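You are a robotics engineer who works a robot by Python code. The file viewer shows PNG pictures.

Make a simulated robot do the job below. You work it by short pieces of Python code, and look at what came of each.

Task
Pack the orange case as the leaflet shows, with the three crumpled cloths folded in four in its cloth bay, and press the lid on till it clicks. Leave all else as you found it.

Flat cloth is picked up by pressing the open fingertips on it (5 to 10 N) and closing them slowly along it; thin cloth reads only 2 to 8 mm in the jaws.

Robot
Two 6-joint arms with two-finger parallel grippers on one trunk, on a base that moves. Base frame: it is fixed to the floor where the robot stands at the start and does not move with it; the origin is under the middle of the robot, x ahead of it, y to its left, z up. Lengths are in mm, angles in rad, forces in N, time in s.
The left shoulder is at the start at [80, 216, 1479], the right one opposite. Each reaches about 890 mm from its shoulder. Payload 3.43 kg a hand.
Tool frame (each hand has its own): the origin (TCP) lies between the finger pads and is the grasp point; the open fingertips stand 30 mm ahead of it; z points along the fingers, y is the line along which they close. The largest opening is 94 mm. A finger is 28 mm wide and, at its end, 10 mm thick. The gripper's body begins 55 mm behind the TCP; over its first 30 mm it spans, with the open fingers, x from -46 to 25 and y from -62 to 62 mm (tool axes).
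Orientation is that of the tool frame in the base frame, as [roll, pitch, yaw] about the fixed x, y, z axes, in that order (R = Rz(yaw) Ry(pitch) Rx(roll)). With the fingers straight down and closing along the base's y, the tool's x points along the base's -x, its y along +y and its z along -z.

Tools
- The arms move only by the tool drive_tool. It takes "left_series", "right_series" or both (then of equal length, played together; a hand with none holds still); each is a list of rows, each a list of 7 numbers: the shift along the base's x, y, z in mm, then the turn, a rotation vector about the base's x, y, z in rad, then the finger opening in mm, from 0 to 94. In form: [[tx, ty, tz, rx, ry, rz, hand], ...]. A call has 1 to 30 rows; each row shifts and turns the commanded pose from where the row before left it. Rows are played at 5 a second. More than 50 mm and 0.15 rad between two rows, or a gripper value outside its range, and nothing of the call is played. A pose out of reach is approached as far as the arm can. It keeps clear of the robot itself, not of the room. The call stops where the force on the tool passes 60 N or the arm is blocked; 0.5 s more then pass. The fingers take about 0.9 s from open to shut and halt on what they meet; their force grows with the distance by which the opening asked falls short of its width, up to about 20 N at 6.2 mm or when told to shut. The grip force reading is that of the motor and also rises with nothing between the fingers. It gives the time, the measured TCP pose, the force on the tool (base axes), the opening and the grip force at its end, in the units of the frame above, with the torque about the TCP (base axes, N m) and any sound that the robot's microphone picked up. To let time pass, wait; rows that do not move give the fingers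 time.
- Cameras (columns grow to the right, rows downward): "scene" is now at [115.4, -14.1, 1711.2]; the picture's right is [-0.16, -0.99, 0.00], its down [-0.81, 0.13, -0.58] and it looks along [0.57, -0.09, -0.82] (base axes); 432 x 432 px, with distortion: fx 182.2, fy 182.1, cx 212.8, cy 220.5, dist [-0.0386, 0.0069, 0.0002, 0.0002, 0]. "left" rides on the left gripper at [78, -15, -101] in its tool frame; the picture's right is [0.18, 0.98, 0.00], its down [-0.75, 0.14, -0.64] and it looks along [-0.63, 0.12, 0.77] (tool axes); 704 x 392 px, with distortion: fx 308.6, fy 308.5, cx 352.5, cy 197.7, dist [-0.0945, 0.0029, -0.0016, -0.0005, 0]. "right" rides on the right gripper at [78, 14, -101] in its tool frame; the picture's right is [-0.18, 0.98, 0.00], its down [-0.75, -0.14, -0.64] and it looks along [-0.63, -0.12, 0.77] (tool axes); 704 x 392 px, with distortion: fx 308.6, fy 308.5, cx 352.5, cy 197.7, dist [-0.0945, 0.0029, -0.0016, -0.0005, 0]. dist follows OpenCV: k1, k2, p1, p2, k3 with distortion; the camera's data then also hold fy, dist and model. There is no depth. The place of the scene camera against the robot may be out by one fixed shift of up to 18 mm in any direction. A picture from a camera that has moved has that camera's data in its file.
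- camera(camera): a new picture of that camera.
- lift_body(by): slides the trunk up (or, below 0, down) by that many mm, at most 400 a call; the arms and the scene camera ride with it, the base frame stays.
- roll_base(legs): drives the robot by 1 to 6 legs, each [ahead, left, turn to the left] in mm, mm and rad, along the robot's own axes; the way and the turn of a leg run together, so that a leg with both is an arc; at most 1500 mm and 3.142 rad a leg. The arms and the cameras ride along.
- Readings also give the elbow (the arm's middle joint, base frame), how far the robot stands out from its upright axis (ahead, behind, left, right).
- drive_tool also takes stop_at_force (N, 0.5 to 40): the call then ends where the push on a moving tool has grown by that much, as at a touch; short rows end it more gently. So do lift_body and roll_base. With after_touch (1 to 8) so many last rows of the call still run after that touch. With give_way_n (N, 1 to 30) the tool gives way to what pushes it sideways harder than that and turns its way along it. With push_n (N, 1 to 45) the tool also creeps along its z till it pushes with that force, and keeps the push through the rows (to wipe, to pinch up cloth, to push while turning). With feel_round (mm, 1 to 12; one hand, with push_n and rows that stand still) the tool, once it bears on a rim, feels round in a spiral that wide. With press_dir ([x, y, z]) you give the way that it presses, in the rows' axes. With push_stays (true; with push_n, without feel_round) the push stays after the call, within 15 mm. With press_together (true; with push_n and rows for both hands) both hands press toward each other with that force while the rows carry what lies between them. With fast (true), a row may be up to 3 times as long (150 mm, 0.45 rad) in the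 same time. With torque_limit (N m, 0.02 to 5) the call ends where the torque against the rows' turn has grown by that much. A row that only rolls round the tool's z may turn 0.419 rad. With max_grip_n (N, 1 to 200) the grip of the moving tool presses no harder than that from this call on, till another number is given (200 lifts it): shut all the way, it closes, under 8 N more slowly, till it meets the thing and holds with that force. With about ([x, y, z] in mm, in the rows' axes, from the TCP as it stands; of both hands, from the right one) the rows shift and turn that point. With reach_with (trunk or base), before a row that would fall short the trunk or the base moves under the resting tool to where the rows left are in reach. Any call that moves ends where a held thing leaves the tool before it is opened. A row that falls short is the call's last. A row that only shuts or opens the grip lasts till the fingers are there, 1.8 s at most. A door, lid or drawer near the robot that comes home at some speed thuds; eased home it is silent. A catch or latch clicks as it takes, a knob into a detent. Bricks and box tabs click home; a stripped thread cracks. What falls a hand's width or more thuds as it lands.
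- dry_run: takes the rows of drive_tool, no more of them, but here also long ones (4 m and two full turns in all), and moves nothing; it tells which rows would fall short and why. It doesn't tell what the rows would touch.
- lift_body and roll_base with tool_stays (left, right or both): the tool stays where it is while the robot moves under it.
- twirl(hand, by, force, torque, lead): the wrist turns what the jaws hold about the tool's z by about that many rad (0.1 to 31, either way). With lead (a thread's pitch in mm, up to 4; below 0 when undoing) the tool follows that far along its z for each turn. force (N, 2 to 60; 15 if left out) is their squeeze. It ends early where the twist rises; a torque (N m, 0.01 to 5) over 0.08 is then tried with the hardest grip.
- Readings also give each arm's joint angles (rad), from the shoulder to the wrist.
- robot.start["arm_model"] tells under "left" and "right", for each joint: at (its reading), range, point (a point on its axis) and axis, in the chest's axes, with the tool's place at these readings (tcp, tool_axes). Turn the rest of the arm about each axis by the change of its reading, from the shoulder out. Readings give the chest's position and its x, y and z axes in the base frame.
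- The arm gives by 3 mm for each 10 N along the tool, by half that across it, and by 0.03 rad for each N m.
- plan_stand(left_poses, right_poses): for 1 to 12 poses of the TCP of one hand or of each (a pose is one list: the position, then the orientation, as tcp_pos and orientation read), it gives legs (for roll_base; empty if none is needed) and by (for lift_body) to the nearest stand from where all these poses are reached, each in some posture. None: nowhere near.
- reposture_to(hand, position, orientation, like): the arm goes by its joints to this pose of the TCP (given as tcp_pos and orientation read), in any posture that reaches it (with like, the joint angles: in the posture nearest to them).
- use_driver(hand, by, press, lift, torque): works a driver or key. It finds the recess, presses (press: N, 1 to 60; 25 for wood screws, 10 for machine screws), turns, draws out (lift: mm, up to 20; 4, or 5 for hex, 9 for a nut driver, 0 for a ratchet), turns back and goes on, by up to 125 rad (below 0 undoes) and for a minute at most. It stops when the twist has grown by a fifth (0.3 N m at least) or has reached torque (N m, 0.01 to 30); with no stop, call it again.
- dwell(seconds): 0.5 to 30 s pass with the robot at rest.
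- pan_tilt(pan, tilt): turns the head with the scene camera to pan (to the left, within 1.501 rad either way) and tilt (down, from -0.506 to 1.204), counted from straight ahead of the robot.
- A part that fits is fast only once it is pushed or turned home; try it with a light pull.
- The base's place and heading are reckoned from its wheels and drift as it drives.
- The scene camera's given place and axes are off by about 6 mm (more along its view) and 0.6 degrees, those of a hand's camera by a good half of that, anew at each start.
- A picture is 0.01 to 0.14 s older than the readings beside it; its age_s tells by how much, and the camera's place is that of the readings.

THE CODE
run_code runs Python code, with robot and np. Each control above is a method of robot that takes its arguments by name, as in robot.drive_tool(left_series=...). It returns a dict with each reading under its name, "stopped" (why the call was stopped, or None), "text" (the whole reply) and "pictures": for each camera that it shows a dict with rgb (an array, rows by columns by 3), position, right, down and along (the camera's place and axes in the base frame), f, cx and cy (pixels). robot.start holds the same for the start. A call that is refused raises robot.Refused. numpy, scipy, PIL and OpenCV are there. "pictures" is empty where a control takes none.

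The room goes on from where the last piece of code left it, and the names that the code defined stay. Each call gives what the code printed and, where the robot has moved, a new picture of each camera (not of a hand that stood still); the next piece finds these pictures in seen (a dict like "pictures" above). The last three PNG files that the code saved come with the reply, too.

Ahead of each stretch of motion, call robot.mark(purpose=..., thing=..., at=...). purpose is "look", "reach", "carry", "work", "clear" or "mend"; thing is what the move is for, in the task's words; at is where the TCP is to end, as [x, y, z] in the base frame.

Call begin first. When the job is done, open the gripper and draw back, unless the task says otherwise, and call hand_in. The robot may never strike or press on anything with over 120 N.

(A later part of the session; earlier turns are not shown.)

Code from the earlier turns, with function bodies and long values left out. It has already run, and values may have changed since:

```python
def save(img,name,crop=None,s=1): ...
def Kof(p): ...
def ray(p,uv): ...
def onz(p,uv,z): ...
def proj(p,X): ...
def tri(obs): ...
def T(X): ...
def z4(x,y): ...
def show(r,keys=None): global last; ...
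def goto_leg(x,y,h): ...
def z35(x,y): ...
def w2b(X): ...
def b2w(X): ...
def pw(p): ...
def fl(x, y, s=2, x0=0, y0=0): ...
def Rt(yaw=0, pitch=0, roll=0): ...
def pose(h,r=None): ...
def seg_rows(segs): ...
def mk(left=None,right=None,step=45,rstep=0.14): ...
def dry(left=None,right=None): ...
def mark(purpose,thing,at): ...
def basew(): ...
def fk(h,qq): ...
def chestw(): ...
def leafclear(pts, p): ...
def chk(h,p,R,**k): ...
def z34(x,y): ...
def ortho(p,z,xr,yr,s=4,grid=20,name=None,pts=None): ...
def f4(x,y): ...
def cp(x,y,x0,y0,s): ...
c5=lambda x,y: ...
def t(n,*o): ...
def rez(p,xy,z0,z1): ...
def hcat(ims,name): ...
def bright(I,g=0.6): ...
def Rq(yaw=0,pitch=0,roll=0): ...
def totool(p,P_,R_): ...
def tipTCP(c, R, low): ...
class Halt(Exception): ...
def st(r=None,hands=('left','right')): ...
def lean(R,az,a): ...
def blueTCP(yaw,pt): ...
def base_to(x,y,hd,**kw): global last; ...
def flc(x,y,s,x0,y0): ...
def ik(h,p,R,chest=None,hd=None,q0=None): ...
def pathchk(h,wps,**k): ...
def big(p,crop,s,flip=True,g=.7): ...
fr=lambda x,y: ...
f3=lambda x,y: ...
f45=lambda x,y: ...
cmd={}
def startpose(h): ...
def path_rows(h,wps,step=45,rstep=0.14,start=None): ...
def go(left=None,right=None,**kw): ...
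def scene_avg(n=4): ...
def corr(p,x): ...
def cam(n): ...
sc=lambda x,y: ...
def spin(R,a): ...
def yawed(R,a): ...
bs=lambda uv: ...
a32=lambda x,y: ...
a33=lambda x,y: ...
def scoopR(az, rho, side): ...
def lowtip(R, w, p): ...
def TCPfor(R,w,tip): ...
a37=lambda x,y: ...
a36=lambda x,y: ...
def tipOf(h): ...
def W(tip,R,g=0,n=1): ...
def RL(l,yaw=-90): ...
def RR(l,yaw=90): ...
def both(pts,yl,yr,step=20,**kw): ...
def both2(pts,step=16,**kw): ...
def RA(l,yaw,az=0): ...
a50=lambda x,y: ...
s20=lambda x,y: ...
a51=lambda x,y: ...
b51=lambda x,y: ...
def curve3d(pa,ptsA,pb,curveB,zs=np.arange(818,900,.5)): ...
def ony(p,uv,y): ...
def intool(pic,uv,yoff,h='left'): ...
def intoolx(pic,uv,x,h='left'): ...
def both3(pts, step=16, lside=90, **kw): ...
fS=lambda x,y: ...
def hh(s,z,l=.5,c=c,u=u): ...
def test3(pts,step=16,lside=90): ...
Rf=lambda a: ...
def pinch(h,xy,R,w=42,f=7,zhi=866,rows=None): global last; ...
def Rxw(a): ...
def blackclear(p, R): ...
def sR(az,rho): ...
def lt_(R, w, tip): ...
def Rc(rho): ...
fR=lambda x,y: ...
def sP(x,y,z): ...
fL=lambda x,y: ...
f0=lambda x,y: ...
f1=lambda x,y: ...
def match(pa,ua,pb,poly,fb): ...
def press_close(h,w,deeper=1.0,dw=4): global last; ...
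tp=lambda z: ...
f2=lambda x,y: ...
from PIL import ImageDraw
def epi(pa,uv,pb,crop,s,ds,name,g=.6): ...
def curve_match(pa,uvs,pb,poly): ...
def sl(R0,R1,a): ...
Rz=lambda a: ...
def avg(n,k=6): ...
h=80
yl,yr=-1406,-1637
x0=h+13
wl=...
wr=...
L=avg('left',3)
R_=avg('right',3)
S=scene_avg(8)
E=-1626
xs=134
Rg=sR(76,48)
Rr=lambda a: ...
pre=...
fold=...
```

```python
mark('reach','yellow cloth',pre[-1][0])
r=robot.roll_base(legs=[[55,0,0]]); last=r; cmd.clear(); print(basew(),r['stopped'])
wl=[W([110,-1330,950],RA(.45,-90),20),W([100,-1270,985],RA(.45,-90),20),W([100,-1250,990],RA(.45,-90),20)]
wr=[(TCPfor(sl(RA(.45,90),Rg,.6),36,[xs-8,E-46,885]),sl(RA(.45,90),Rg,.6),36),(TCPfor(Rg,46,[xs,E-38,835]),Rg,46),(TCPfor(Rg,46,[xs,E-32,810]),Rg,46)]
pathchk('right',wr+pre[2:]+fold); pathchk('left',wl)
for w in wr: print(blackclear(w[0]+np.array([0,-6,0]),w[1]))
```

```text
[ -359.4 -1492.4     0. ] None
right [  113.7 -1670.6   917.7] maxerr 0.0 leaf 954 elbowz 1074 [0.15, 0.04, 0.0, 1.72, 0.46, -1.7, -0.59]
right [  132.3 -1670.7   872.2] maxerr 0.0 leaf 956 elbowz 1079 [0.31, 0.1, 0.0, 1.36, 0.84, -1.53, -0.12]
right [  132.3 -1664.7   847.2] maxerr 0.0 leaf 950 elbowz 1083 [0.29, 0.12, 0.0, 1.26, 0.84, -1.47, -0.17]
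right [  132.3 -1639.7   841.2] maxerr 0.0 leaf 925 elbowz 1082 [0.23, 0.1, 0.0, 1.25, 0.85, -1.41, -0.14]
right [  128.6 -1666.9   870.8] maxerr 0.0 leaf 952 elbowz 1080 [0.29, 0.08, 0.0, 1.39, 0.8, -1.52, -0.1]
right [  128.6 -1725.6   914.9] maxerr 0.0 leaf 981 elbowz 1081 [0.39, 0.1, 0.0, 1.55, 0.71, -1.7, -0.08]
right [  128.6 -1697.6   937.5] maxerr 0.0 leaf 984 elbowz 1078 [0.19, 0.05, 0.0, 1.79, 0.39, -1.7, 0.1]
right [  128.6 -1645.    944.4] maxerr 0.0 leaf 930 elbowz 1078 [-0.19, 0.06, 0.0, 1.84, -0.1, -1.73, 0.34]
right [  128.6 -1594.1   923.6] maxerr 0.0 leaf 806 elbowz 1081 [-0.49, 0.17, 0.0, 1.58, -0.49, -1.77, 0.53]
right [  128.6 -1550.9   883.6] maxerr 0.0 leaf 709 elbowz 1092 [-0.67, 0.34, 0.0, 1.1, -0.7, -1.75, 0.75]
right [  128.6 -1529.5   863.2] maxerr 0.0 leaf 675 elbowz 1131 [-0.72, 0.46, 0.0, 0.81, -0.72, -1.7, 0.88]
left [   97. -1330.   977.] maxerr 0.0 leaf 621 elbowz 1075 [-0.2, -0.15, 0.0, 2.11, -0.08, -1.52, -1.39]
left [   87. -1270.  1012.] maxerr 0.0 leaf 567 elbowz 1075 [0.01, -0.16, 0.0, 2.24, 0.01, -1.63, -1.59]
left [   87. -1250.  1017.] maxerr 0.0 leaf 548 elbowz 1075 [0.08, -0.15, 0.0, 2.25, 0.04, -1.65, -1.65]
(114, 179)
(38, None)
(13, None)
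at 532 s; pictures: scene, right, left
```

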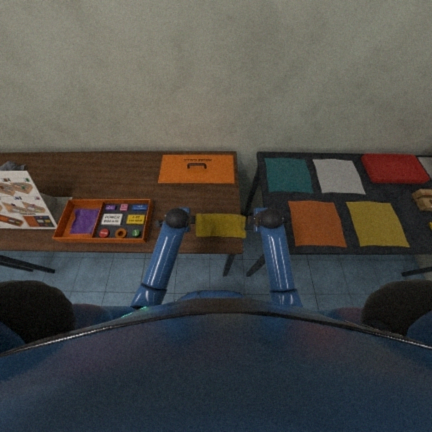

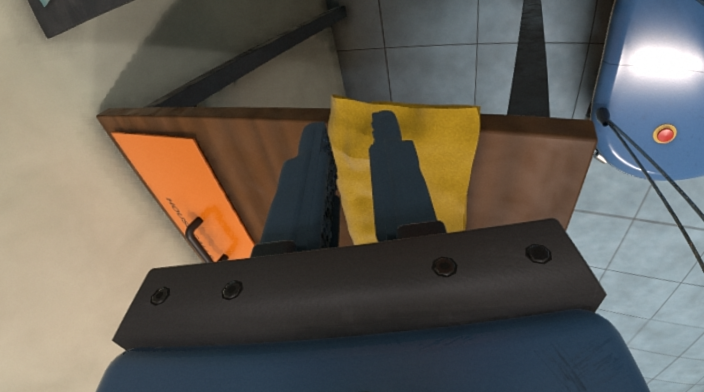

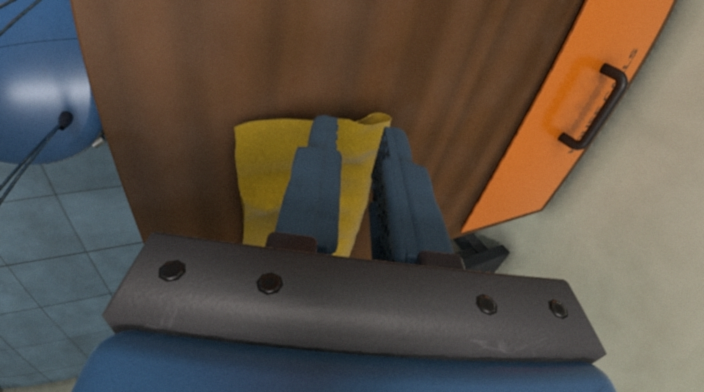

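```python
go(left=wl,right=wr,step=26)
R_=avg('right',3); S=scene_avg(6)
big(R_,(0,0,704,392),2).save('a.png')
ortho(R_,820.5,(0,260),(-1680,-1500),s=4,grid=20,name='b.png')
```

```text
left [   86.4 -1249.   1017.2] ypr [-90.2   0.2  25.8] F [-1.4 -0.8  0.4] w 19.8 gf 0.2
  right [  130.9 -1664.8   847.5] ypr [-14.1  -0.1  48. ] F [-2.  -0.2  2.4] w 46.2 gf 0.0
at 536 s; pictures: scene, right, left, a.png, b.png
```

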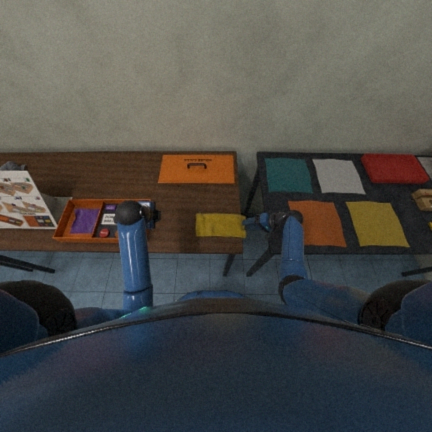

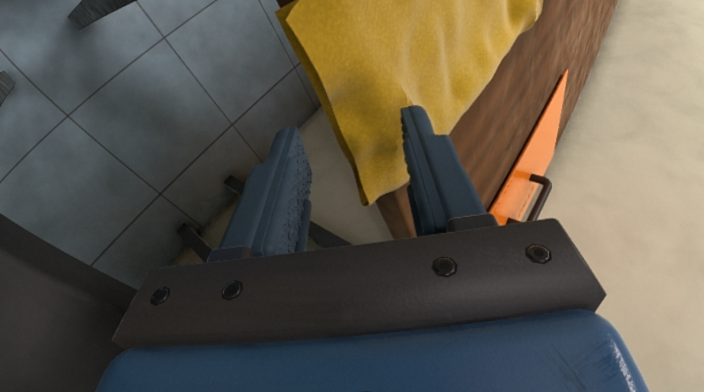

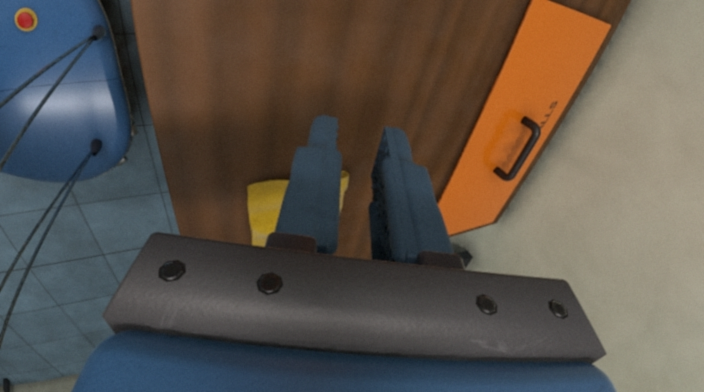

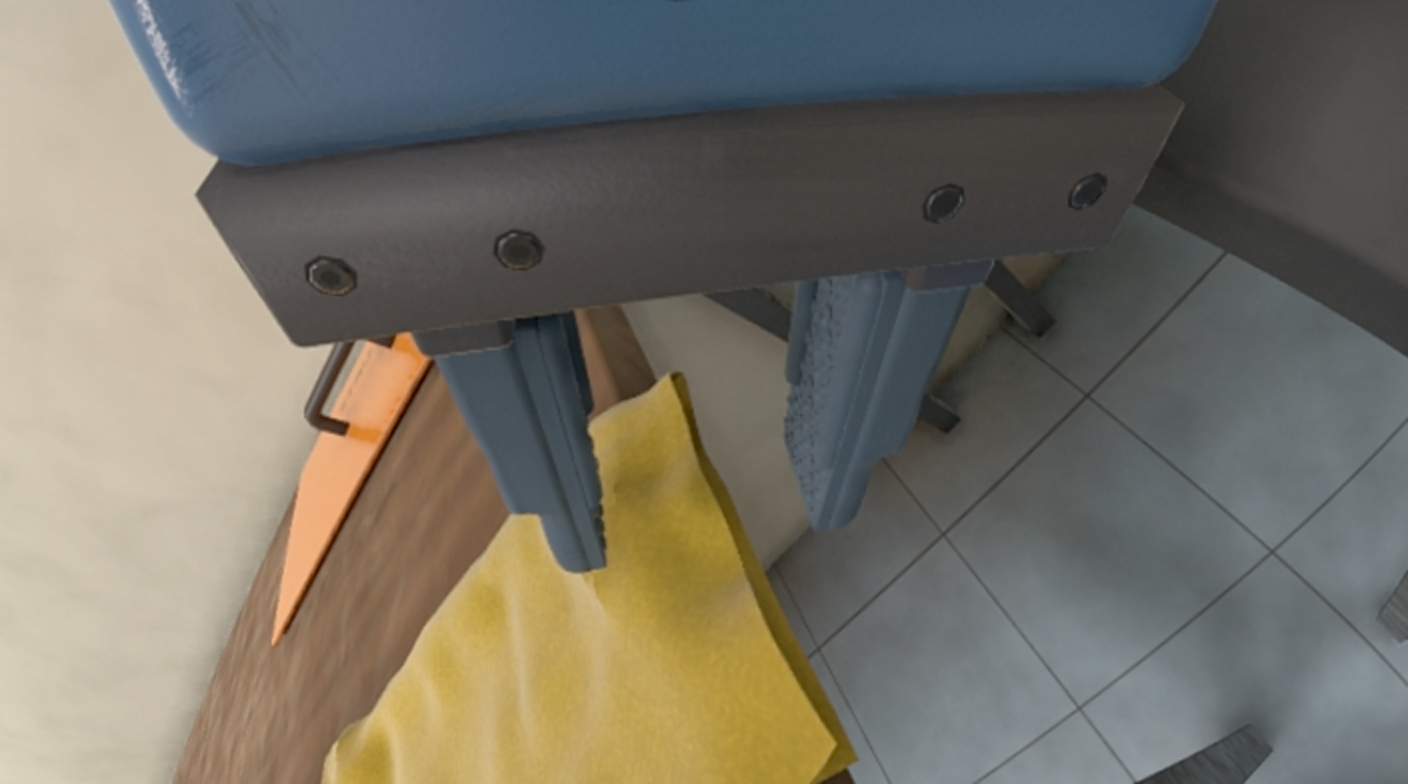

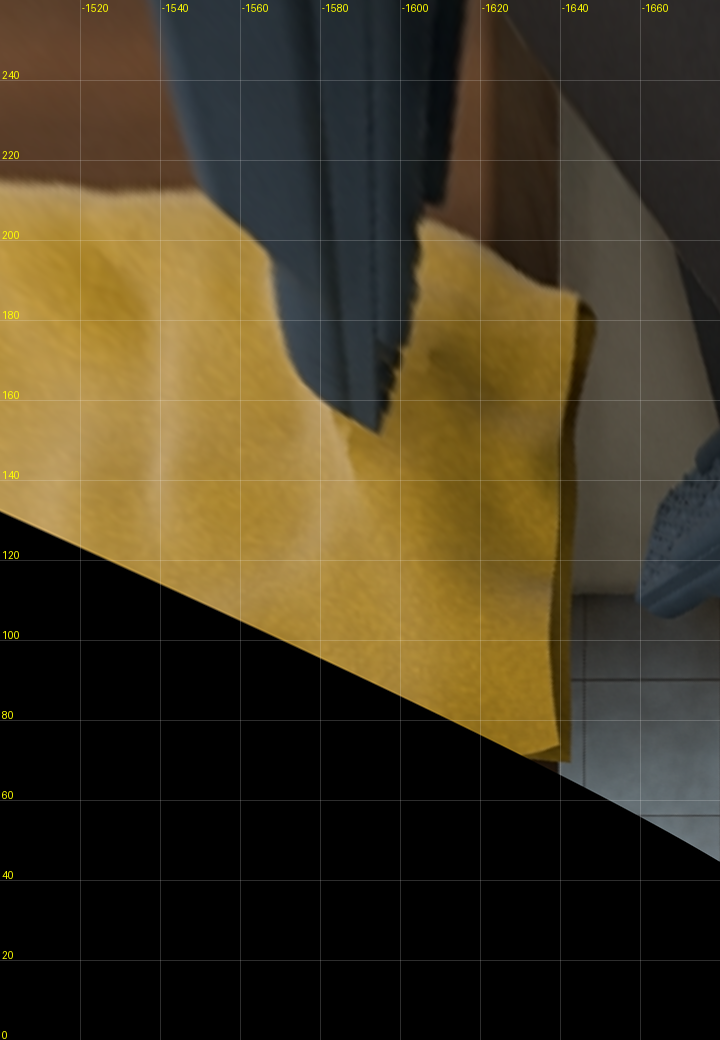

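```python
E=-1624
tp=[xs,E-1,829]
wr=[(TCPfor(Rg,46,[xs,E-20,807]),Rg,46),(TCPfor(Rg,46,[xs,E-8,808]),Rg,46),(TCPfor(Rg,46,[xs,E-7,821]),Rg,46),(TCPfor(Rg,34,tp),Rg,34),(TCPfor(Rg,18,tp),Rg,18),(TCPfor(Rg,4,tp),Rg,0),(TCPfor(Rg,4,tp),Rg,0,2)]
mark('reach','yellow cloth',wr[-1][0])
go(right=wr,step=8)
R_=avg('right',3)
big(R_,(0,0,704,392),2).save('a.png')
```

```text
right [  128.8 -1645.5   850.7] ypr [-14.1  -0.1  48. ] F [-1.9  2.3  2.2] w 9.3 gf 20.1
at 539 s; pictures: scene, right, a.png
```

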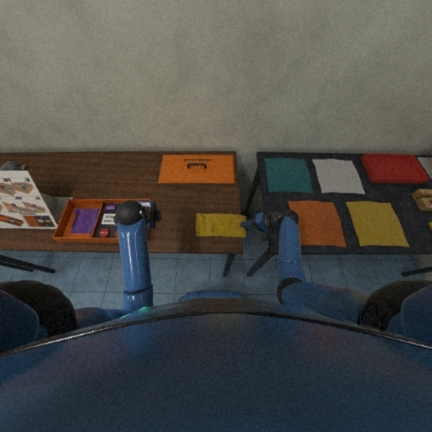

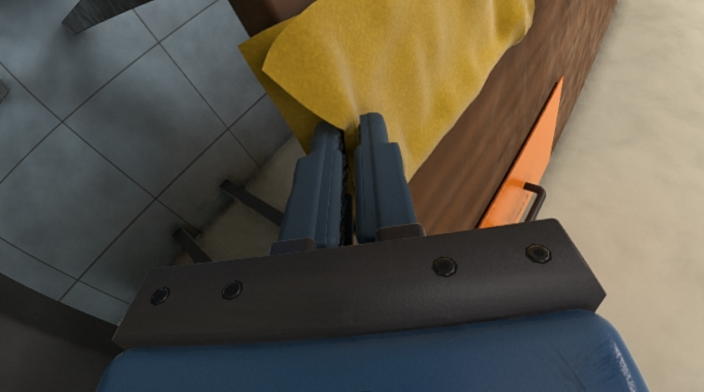

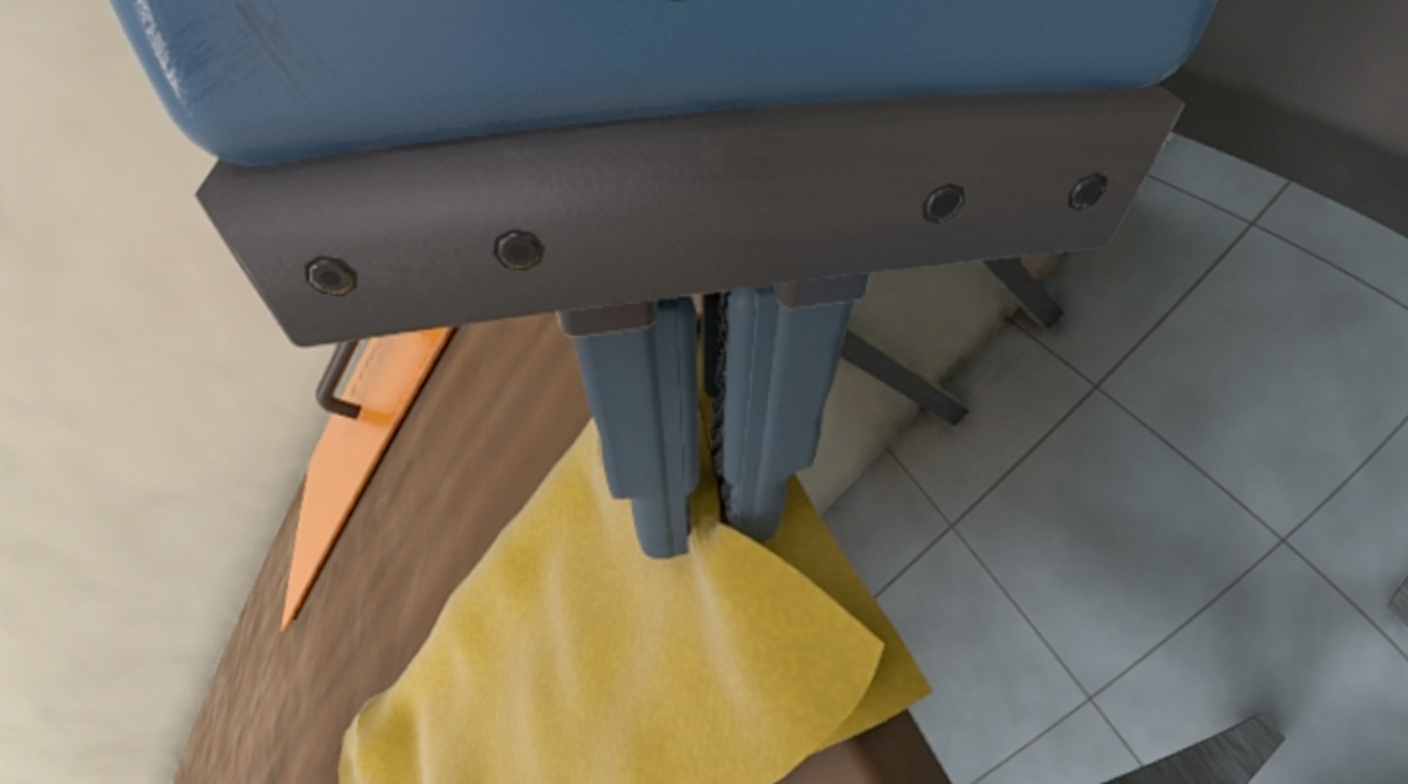

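```python
Rp=dict(R_); Rp['position']=np.array(R_['position'])+np.array([2.1,-19.3,-3.2])
t('bottom near corner',(Rp,fl(856,760)),(R_,fl(931,690)))
print('prev z822', onz(Rp,fl(856,760),822),'now',onz(R_,fl(931,690),822))
print('prev z815', onz(Rp,fl(856,760),815),'now',onz(R_,fl(931,690),815))
for z in (822,815): print('hem now',z,onz(R_,fl(860,580),z),onz(R_,fl(795,478),z))
print(R_['position'], tipOf('right'))
R_=avg('right',6)
big(R_,(250,130,500,392),4,g=.55).save('a.png')
S=scene_avg(10); ortho(S,822,(30,260),(-1680,-1360),s=3,grid=20,name='c.png')
```

```text
bottom near corner [   71.2 -1638.8   815.7] [0.2 0.2]
prev z822 [   69.2 -1642.9   822. ] now [   69.6 -1641.6   822. ]
prev z815 [   71.1 -1638.4   815. ] now [   71.6 -1638.4   815. ]
hem now 822 [   93.5 -1641.4   822. ] [  122.5 -1641.3   822. ]
hem now 815 [   97.1 -1638.2   815. ] [  127.9 -1638.2   815. ]
[   39.  -1689.5   929.2] [  134.2 -1623.8   830.6]
at 539 s; pictures: a.png, c.png
```

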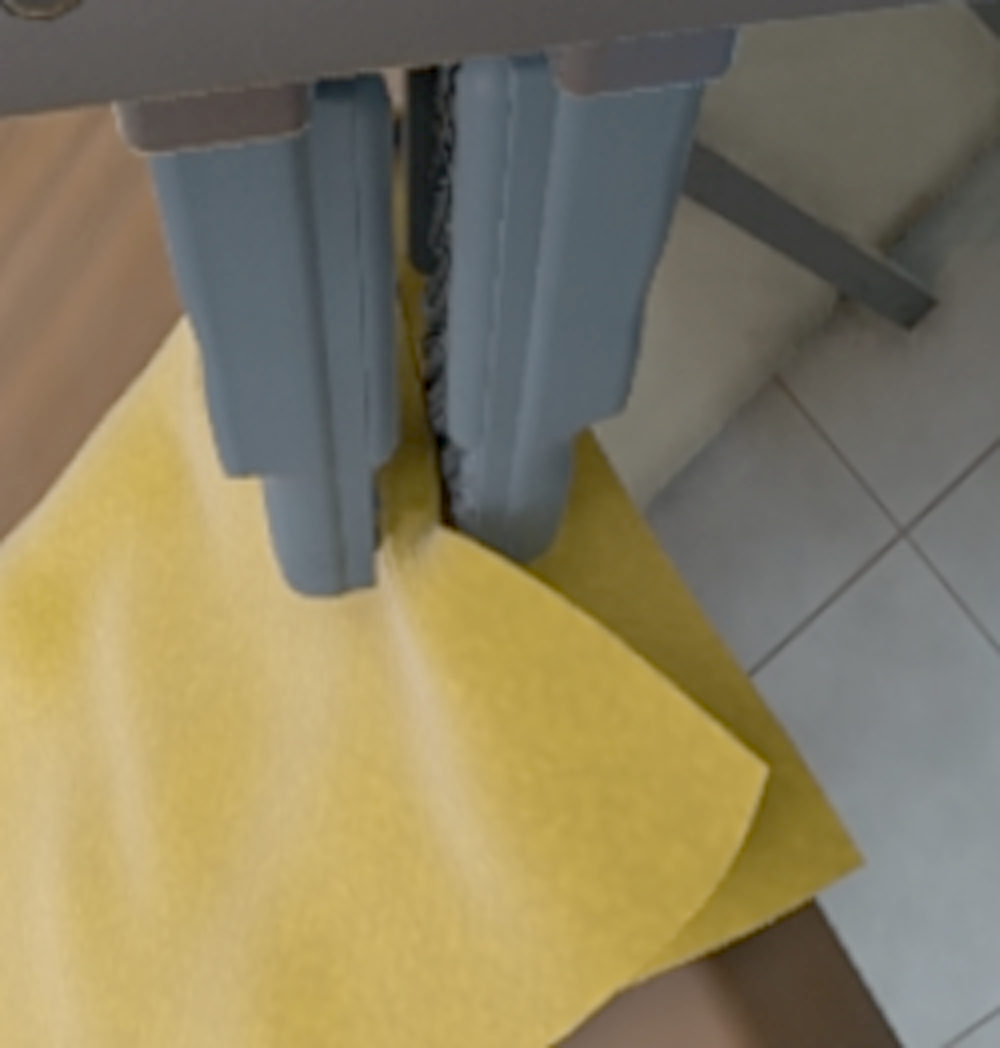

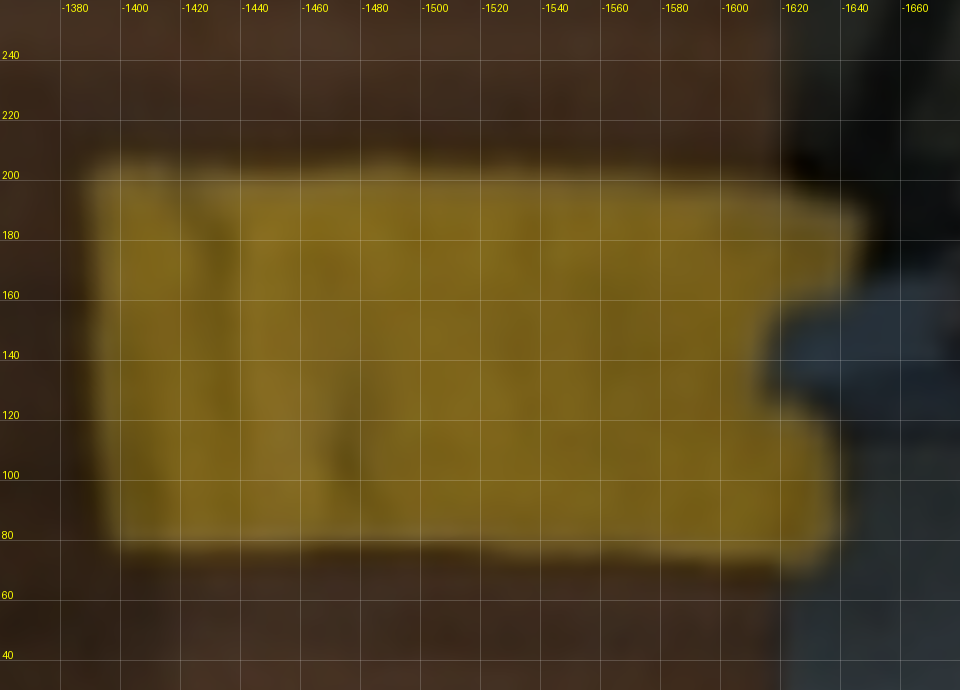

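```python
def overlay(P,h,w,crop,s,extra=[],name='a.png',g=.55):
    im=big(P,crop,s,g=g); dr=ImageDraw.Draw(im); p,R=pose(h)
    f=lambda X:(lambda u:((703-u[0]+.5-crop[0])*s,(391-u[1]+.5-crop[1])*s))(np.ravel(proj(P,np.array(X,float))))
    for sg in (1,-1):
        for pts in ([(14,0,0),(14,0,30),(14,10,30),(14,10,10)],[(14,0,30),(-14,0,30),(-14,0,0)]):
            dr.line([f(p+R@np.array([a,sg*(w/2+b),c])) for a,b,c in pts],fill='red')
    for poly,c in extra: dr.line([f(X) for X in poly],fill=c)
    im.save(name)
ex=[([[x,-1623,820.5] for x in range(40,400,10)],'cyan')]
overlay(R_,'right',9.3,(250,130,500,392),4,ex)
print(onz(R_,fl(712,965,4,250,130),820.5),onz(R_,fl(760,1040,4,250,130),820.5))
```

```text
[   70.9 -1622.3   820.5] [   63.4 -1623.1   820.5]
at 539 s; pictures: a.png
```

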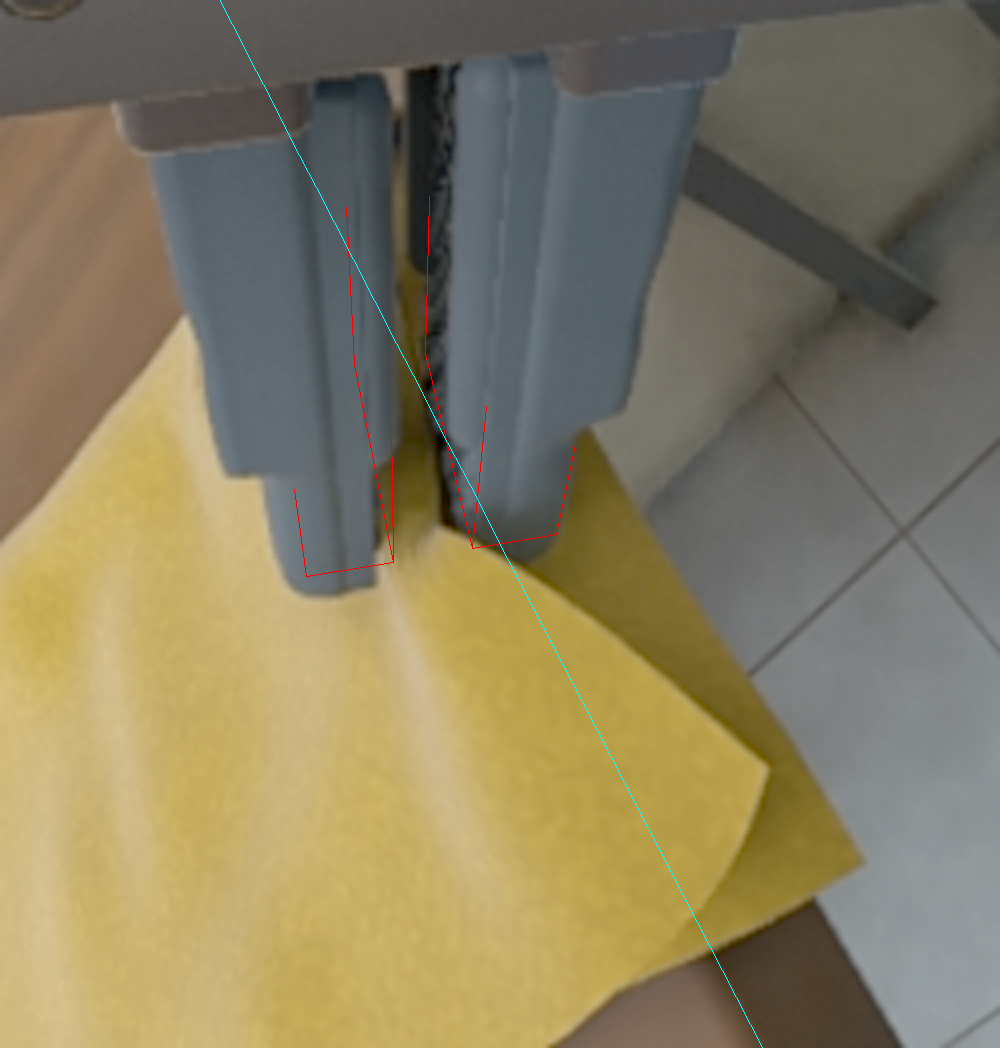

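```python
Rg2=sR(90,50); xs=140; E=-1624
p,R=startpose('right')
wr=[(TCPfor(R,20,[134,E-3,829]),R,20),(TCPfor(R,40,[135,E-26,828]),R,40),(TCPfor(Rg2,76,[xs,E-29,808]),Rg2,76),(TCPfor(Rg2,80,[xs,E-20,796]),Rg2,80),(TCPfor(Rg2,80,[xs,E-3,795]),Rg2,80)]
for w in wr: print(blackclear(w[0]+np.array([0,-6,0]),w[1]))
pathchk('right',wr)
for w_,tp in ((80,[xs,E-2,822]),(4,[xs,E+2,827])): print(blackclear(TCPfor(Rg2,w_,tp)+np.array([0,-6,0]),Rg2))
# black table's left edge
print(onz(R_,(1,228),825),onz(R_,(60,290),825))
ortho(S,825,(0,300),(-1800,-1560),s=3,grid=20,name='c.png')
```

```text
(29, None)
(29, None)
(26, None)
(25, None)
(37, 106)
right [  130.3 -1642.1   856.5] maxerr 0.0 leaf 927 elbowz 1081 [0.23, 0.09, 0.0, 1.32, 0.85, -1.45, -0.11]
right [  132.9 -1658.7   862.9] maxerr 0.0 leaf 944 elbowz 1082 [0.27, 0.11, 0.0, 1.32, 0.84, -1.49, -0.12]
right [  140.  -1651.6   856.4] maxerr 0.0 leaf 937 elbowz 1088 [0.25, 0.25, 0.0, 1.09, 0.84, -1.6, -0.33]
right [  140.  -1641.3   845.9] maxerr 0.0 leaf 926 elbowz 1098 [0.23, 0.26, 0.0, 1.04, 0.84, -1.56, -0.35]
right [  140.  -1624.3   844.9] maxerr 0.0 leaf 909 elbowz 1096 [0.19, 0.25, 0.0, 1.05, 0.85, -1.53, -0.32]
(64, 133)
(24, None)
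[   61.9 -1728.1   825. ] [   85.8 -1735.7   825. ]
at 539 s; pictures: c.png
```

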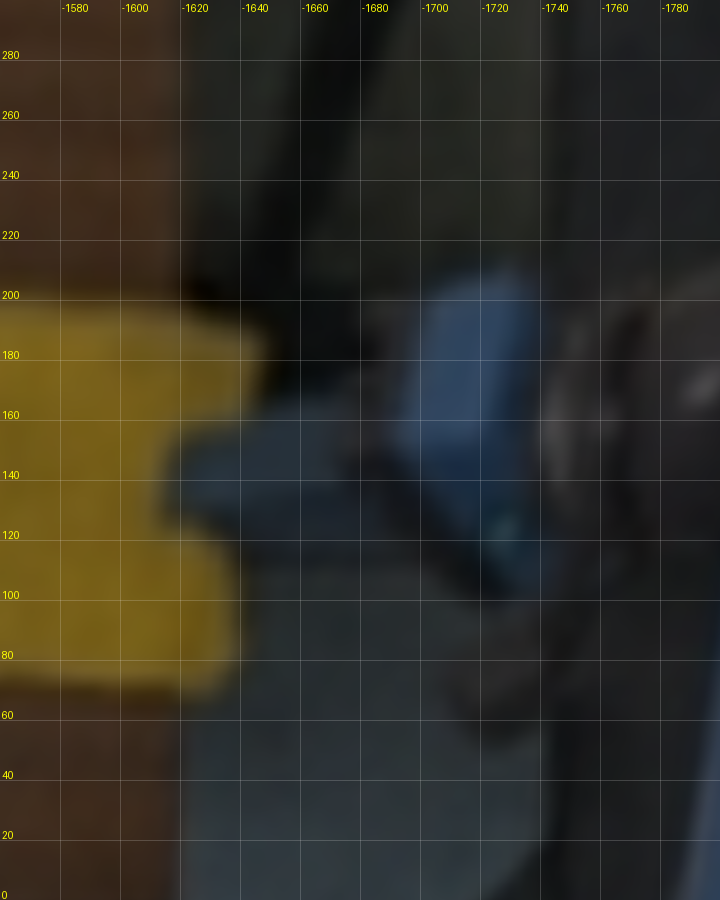

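```python
Rg2=sR(90,56)
wr=[(TCPfor(R,20,[134,E-3,829]),R,20),(TCPfor(R,46,[135,E-26,828]),R,46),(TCPfor(Rg2,84,[xs,E-29,812]),Rg2,84),(TCPfor(Rg2,84,[xs,E-20,798]),Rg2,84),(TCPfor(Rg2,84,[xs,E-3,797]),Rg2,84)]
for w in wr: print(blackclear(w[0],w[1]))
mark('mend','yellow cloth',wr[-1][0])
go(right=wr,step=12,rstep=.1)
R_=avg('right',6)
ex=[([[x,-1623,820.5] for x in range(40,400,10)],'cyan')]
overlay(R_,'right',84,(200,100,560,392),4,ex)
p,R=pose('right'); print(lowtip(R,84,p))
```

```text
(36, 117)
(31, None)
(26, None)
(18, None)
(28, None)
  right [  139.8 -1628.5   848.4] ypr [ 0.1  0.2 55.7] F [-1.5  0.1  1.3] w 83.9 gf 0.1
[  140.  -1627.4   796.8]
at 542 s; pictures: scene, right, a.png
```

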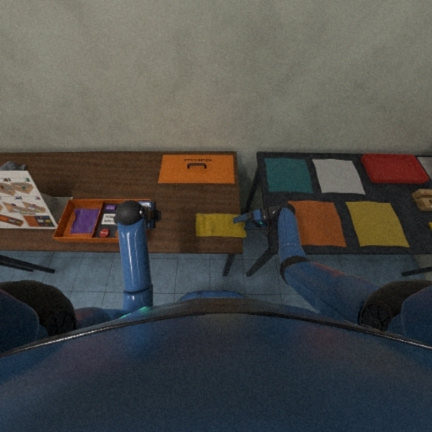

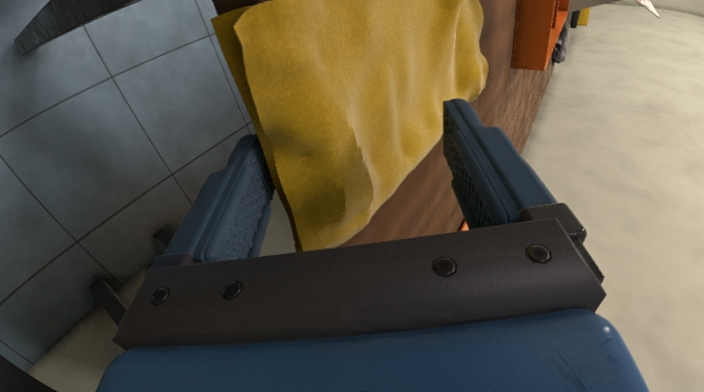

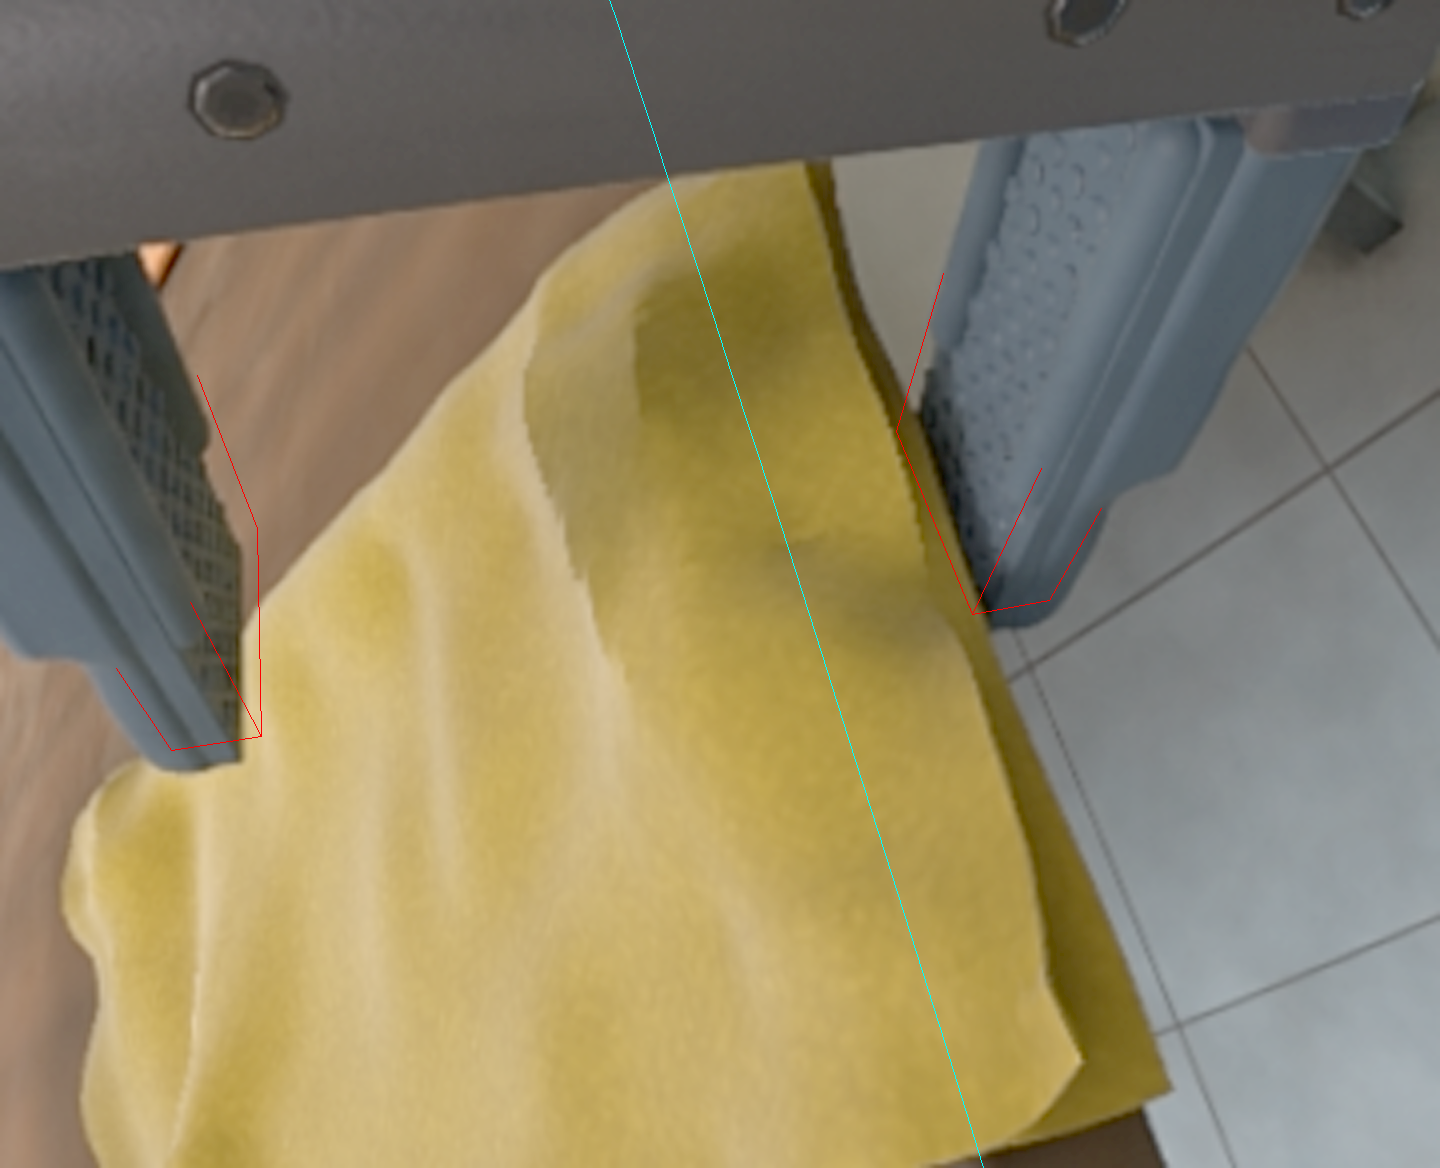

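```python
wr=[(TCPfor(Rg2,84,[xs,E-.5,800]),Rg2,84),(TCPfor(Rg2,84,[xs,E-.5,818]),Rg2,84)]
go(right=wr,step=5)
R_=avg('right',6)
overlay(R_,'right',84,(300,100,560,392),4,ex)
p,R=pose('right'); print(lowtip(R,84,p))
```

```text
right [  140.7 -1626.2   869.5] ypr [ 0.1  0.2 56.2] F [-2.5  1.1 -1.2] w 83.9 gf 0.1
[  140.9 -1624.6   817.9]
at 543 s; pictures: scene, right, a.png
```

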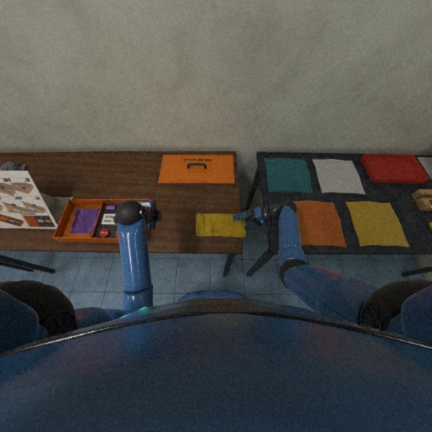

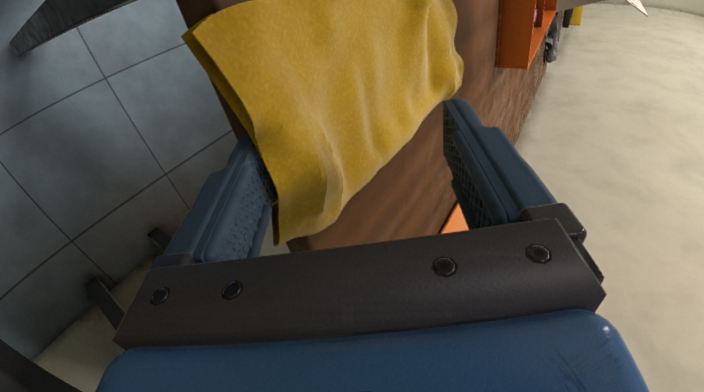

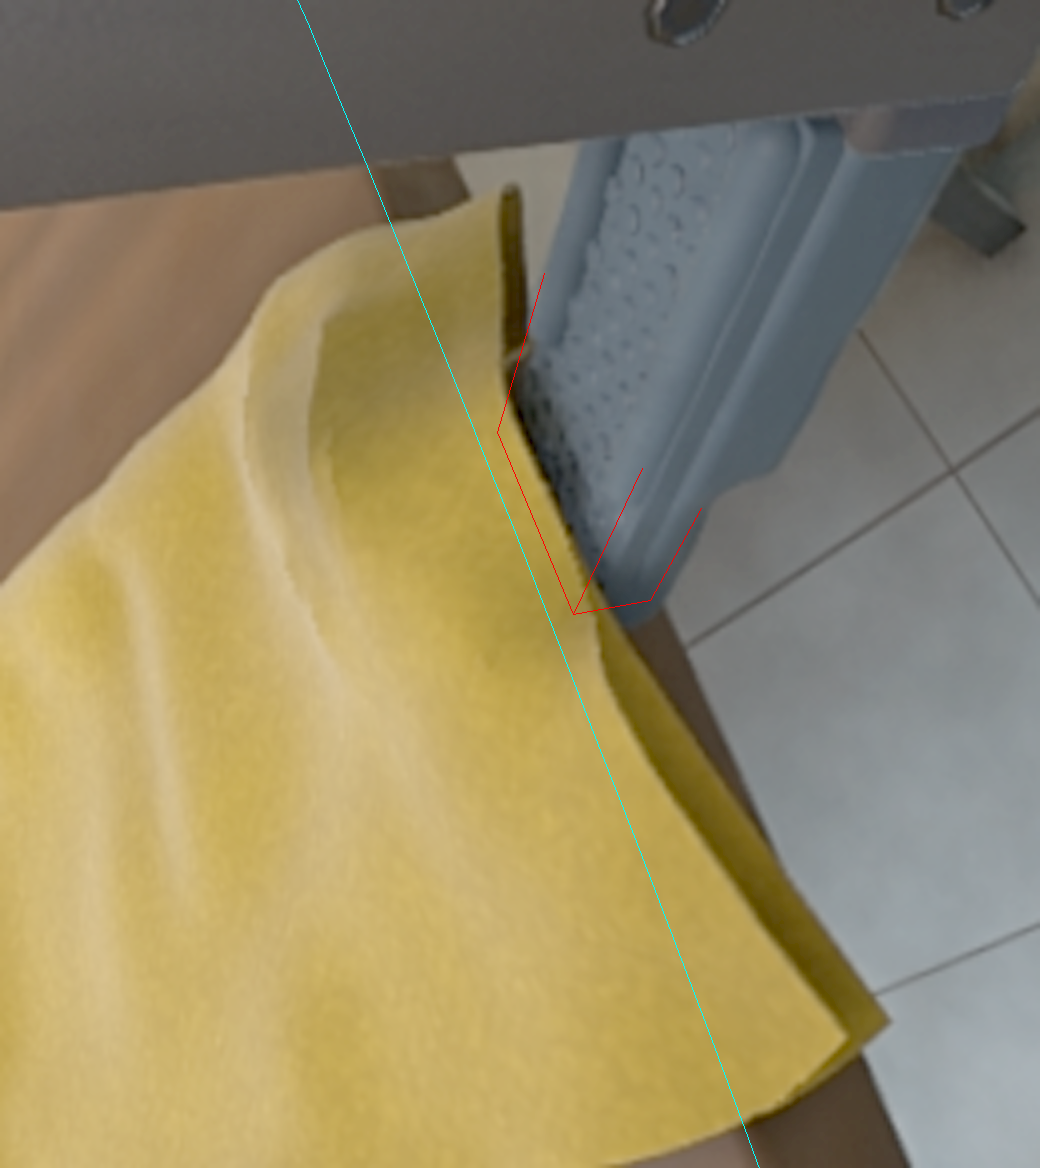

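```python
wr=[(TCPfor(Rg2,84,[xs,E-3,824]),Rg2,84),(TCPfor(Rg2,84,[xs,E-7,830]),Rg2,84)]
go(right=wr,step=4)
R_=avg('right',6)
overlay(R_,'right',84,(300,100,560,392),4,ex)
p,R=pose('right'); print(lowtip(R,84,p))
```

```text
right [  139.4 -1632.5   881.5] ypr [-0.4 -0.3 56.2] F [-2.4  2.7 -0.6] w 83.9 gf 0.1
[  139.1 -1631.    829.9]
at 544 s; pictures: scene, right, a.png
```

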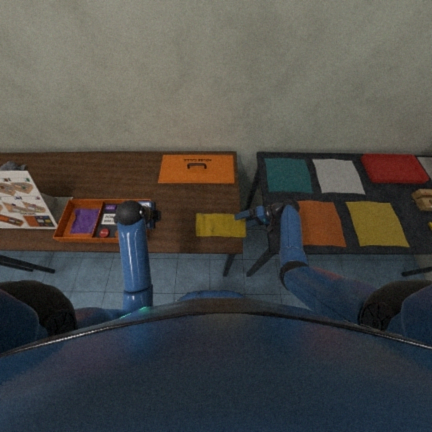

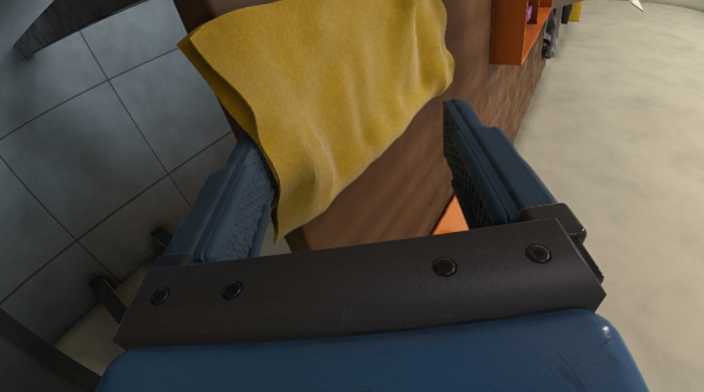

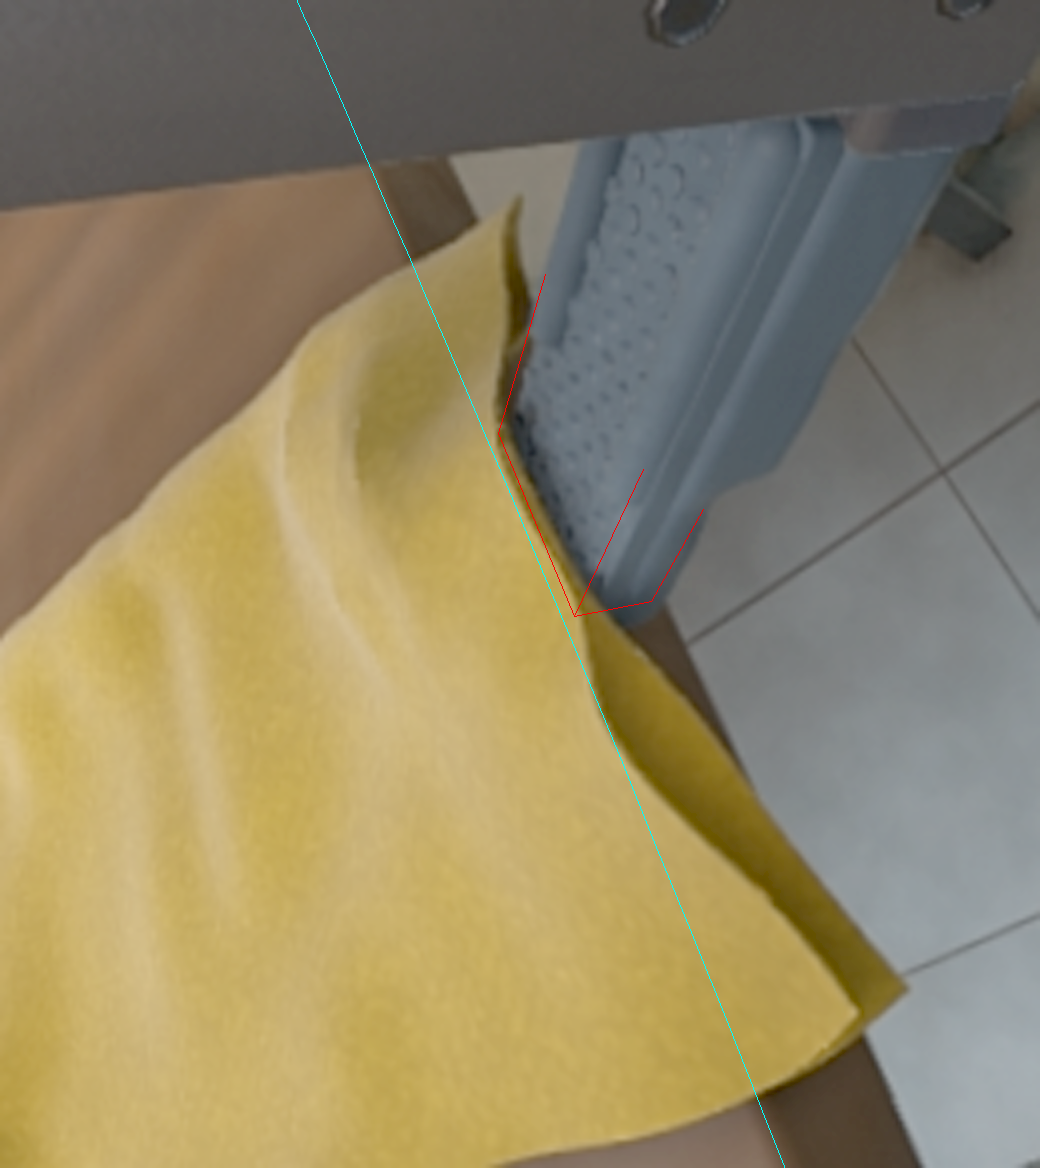

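```python
wr=[(TCPfor(Rg2,84,[xs,E+0,826.5]),Rg2,84),(TCPfor(Rg2,84,[xs,E+3,828]),Rg2,84)]
go(right=wr,step=7)
R_=avg('right',6)
overlay(R_,'right',84,(300,100,560,392),4,ex)
p,R=pose('right'); print(lowtip(R,84,p))
```

```text
right [  140.3 -1621.5   879.5] ypr [ 0.1  0.2 55.7] F [-2.7  0.9 -0.3] w 83.9 gf 0.1
[  140.4 -1620.3   827.9]
at 545 s; pictures: scene, right, a.png
```

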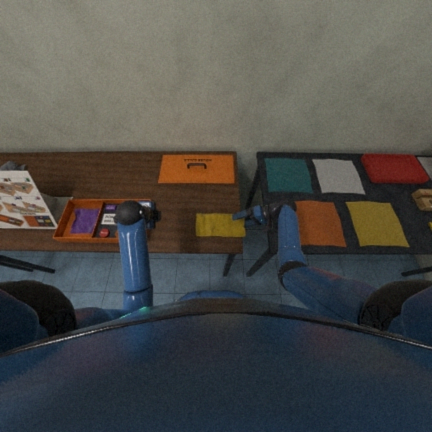

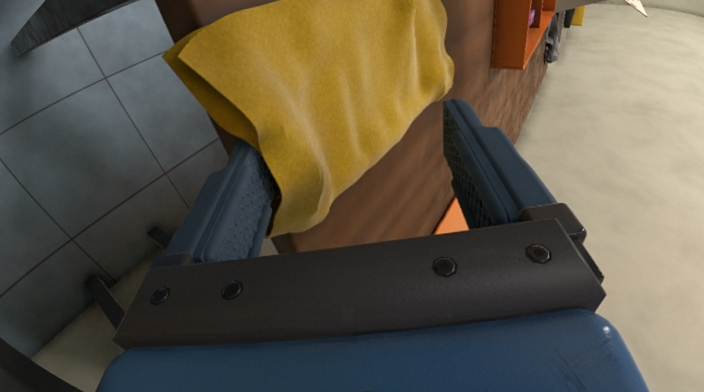

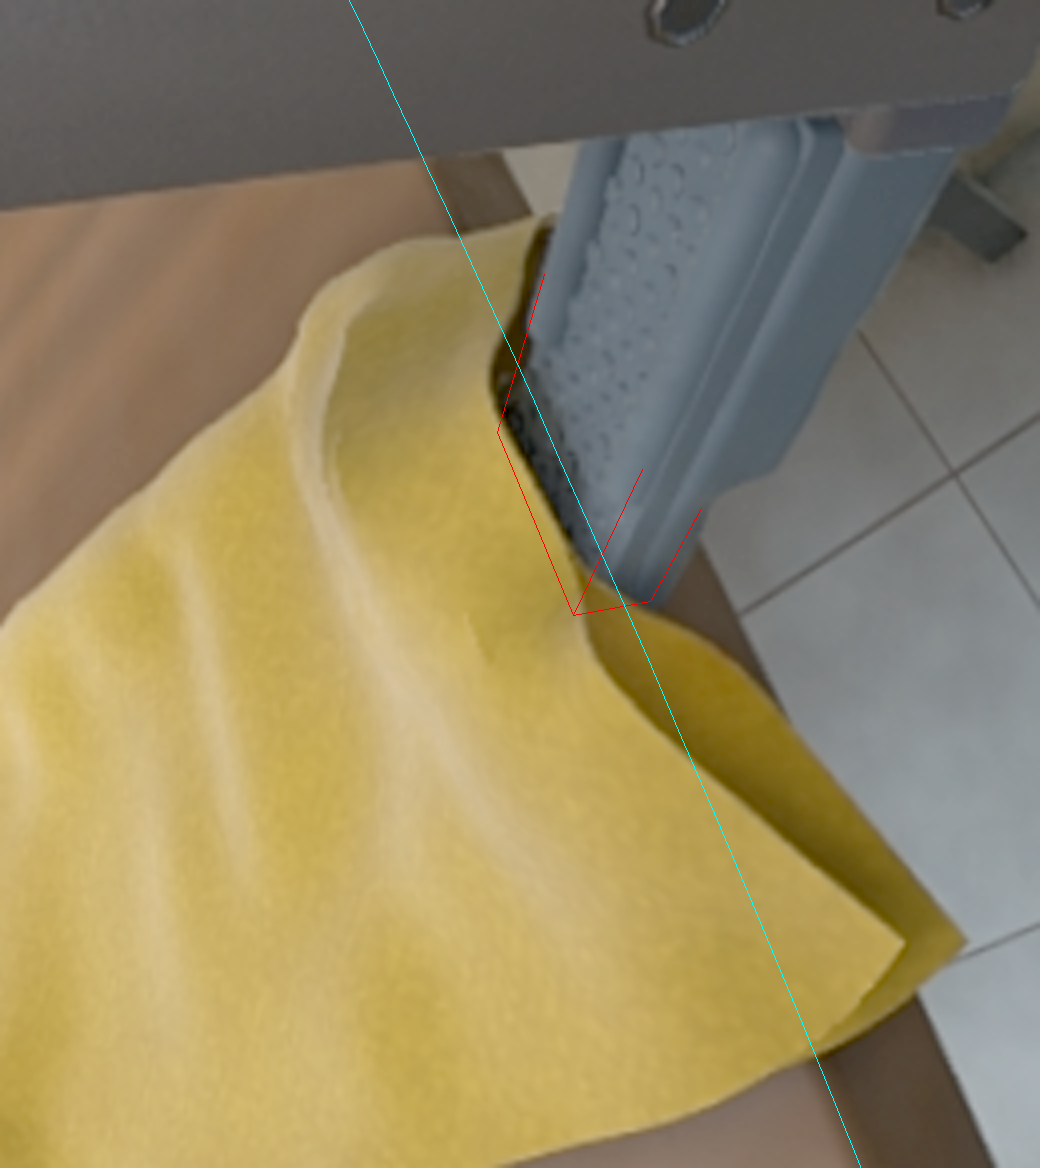

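```python
tp=[xs,E+2,828]
wr=[(TCPfor(Rg2,w_,tp),Rg2,w_) for w_ in (64,44,28,16)]+[(TCPfor(Rg2,7,[xs,E+1,828.5]),Rg2,6),(TCPfor(Rg2,4,[xs,E,829]),Rg2,0,2)]
go(right=wr,step=12)
R_=avg('right',6)
overlay(R_,'right',last['right_grip_width'],(250,100,560,392),4,ex)
p,R=pose('right'); print(lowtip(R,last['right_grip_width'],p))
```

```text
right [  140.2 -1648.    847.2] ypr [ 0.1 -0.2 56. ] F [-1.8  2.6  1. ] w 2.3 gf 20.1
[  140.1 -1623.7   829.5]
at 547 s; pictures: scene, right, a.png
```

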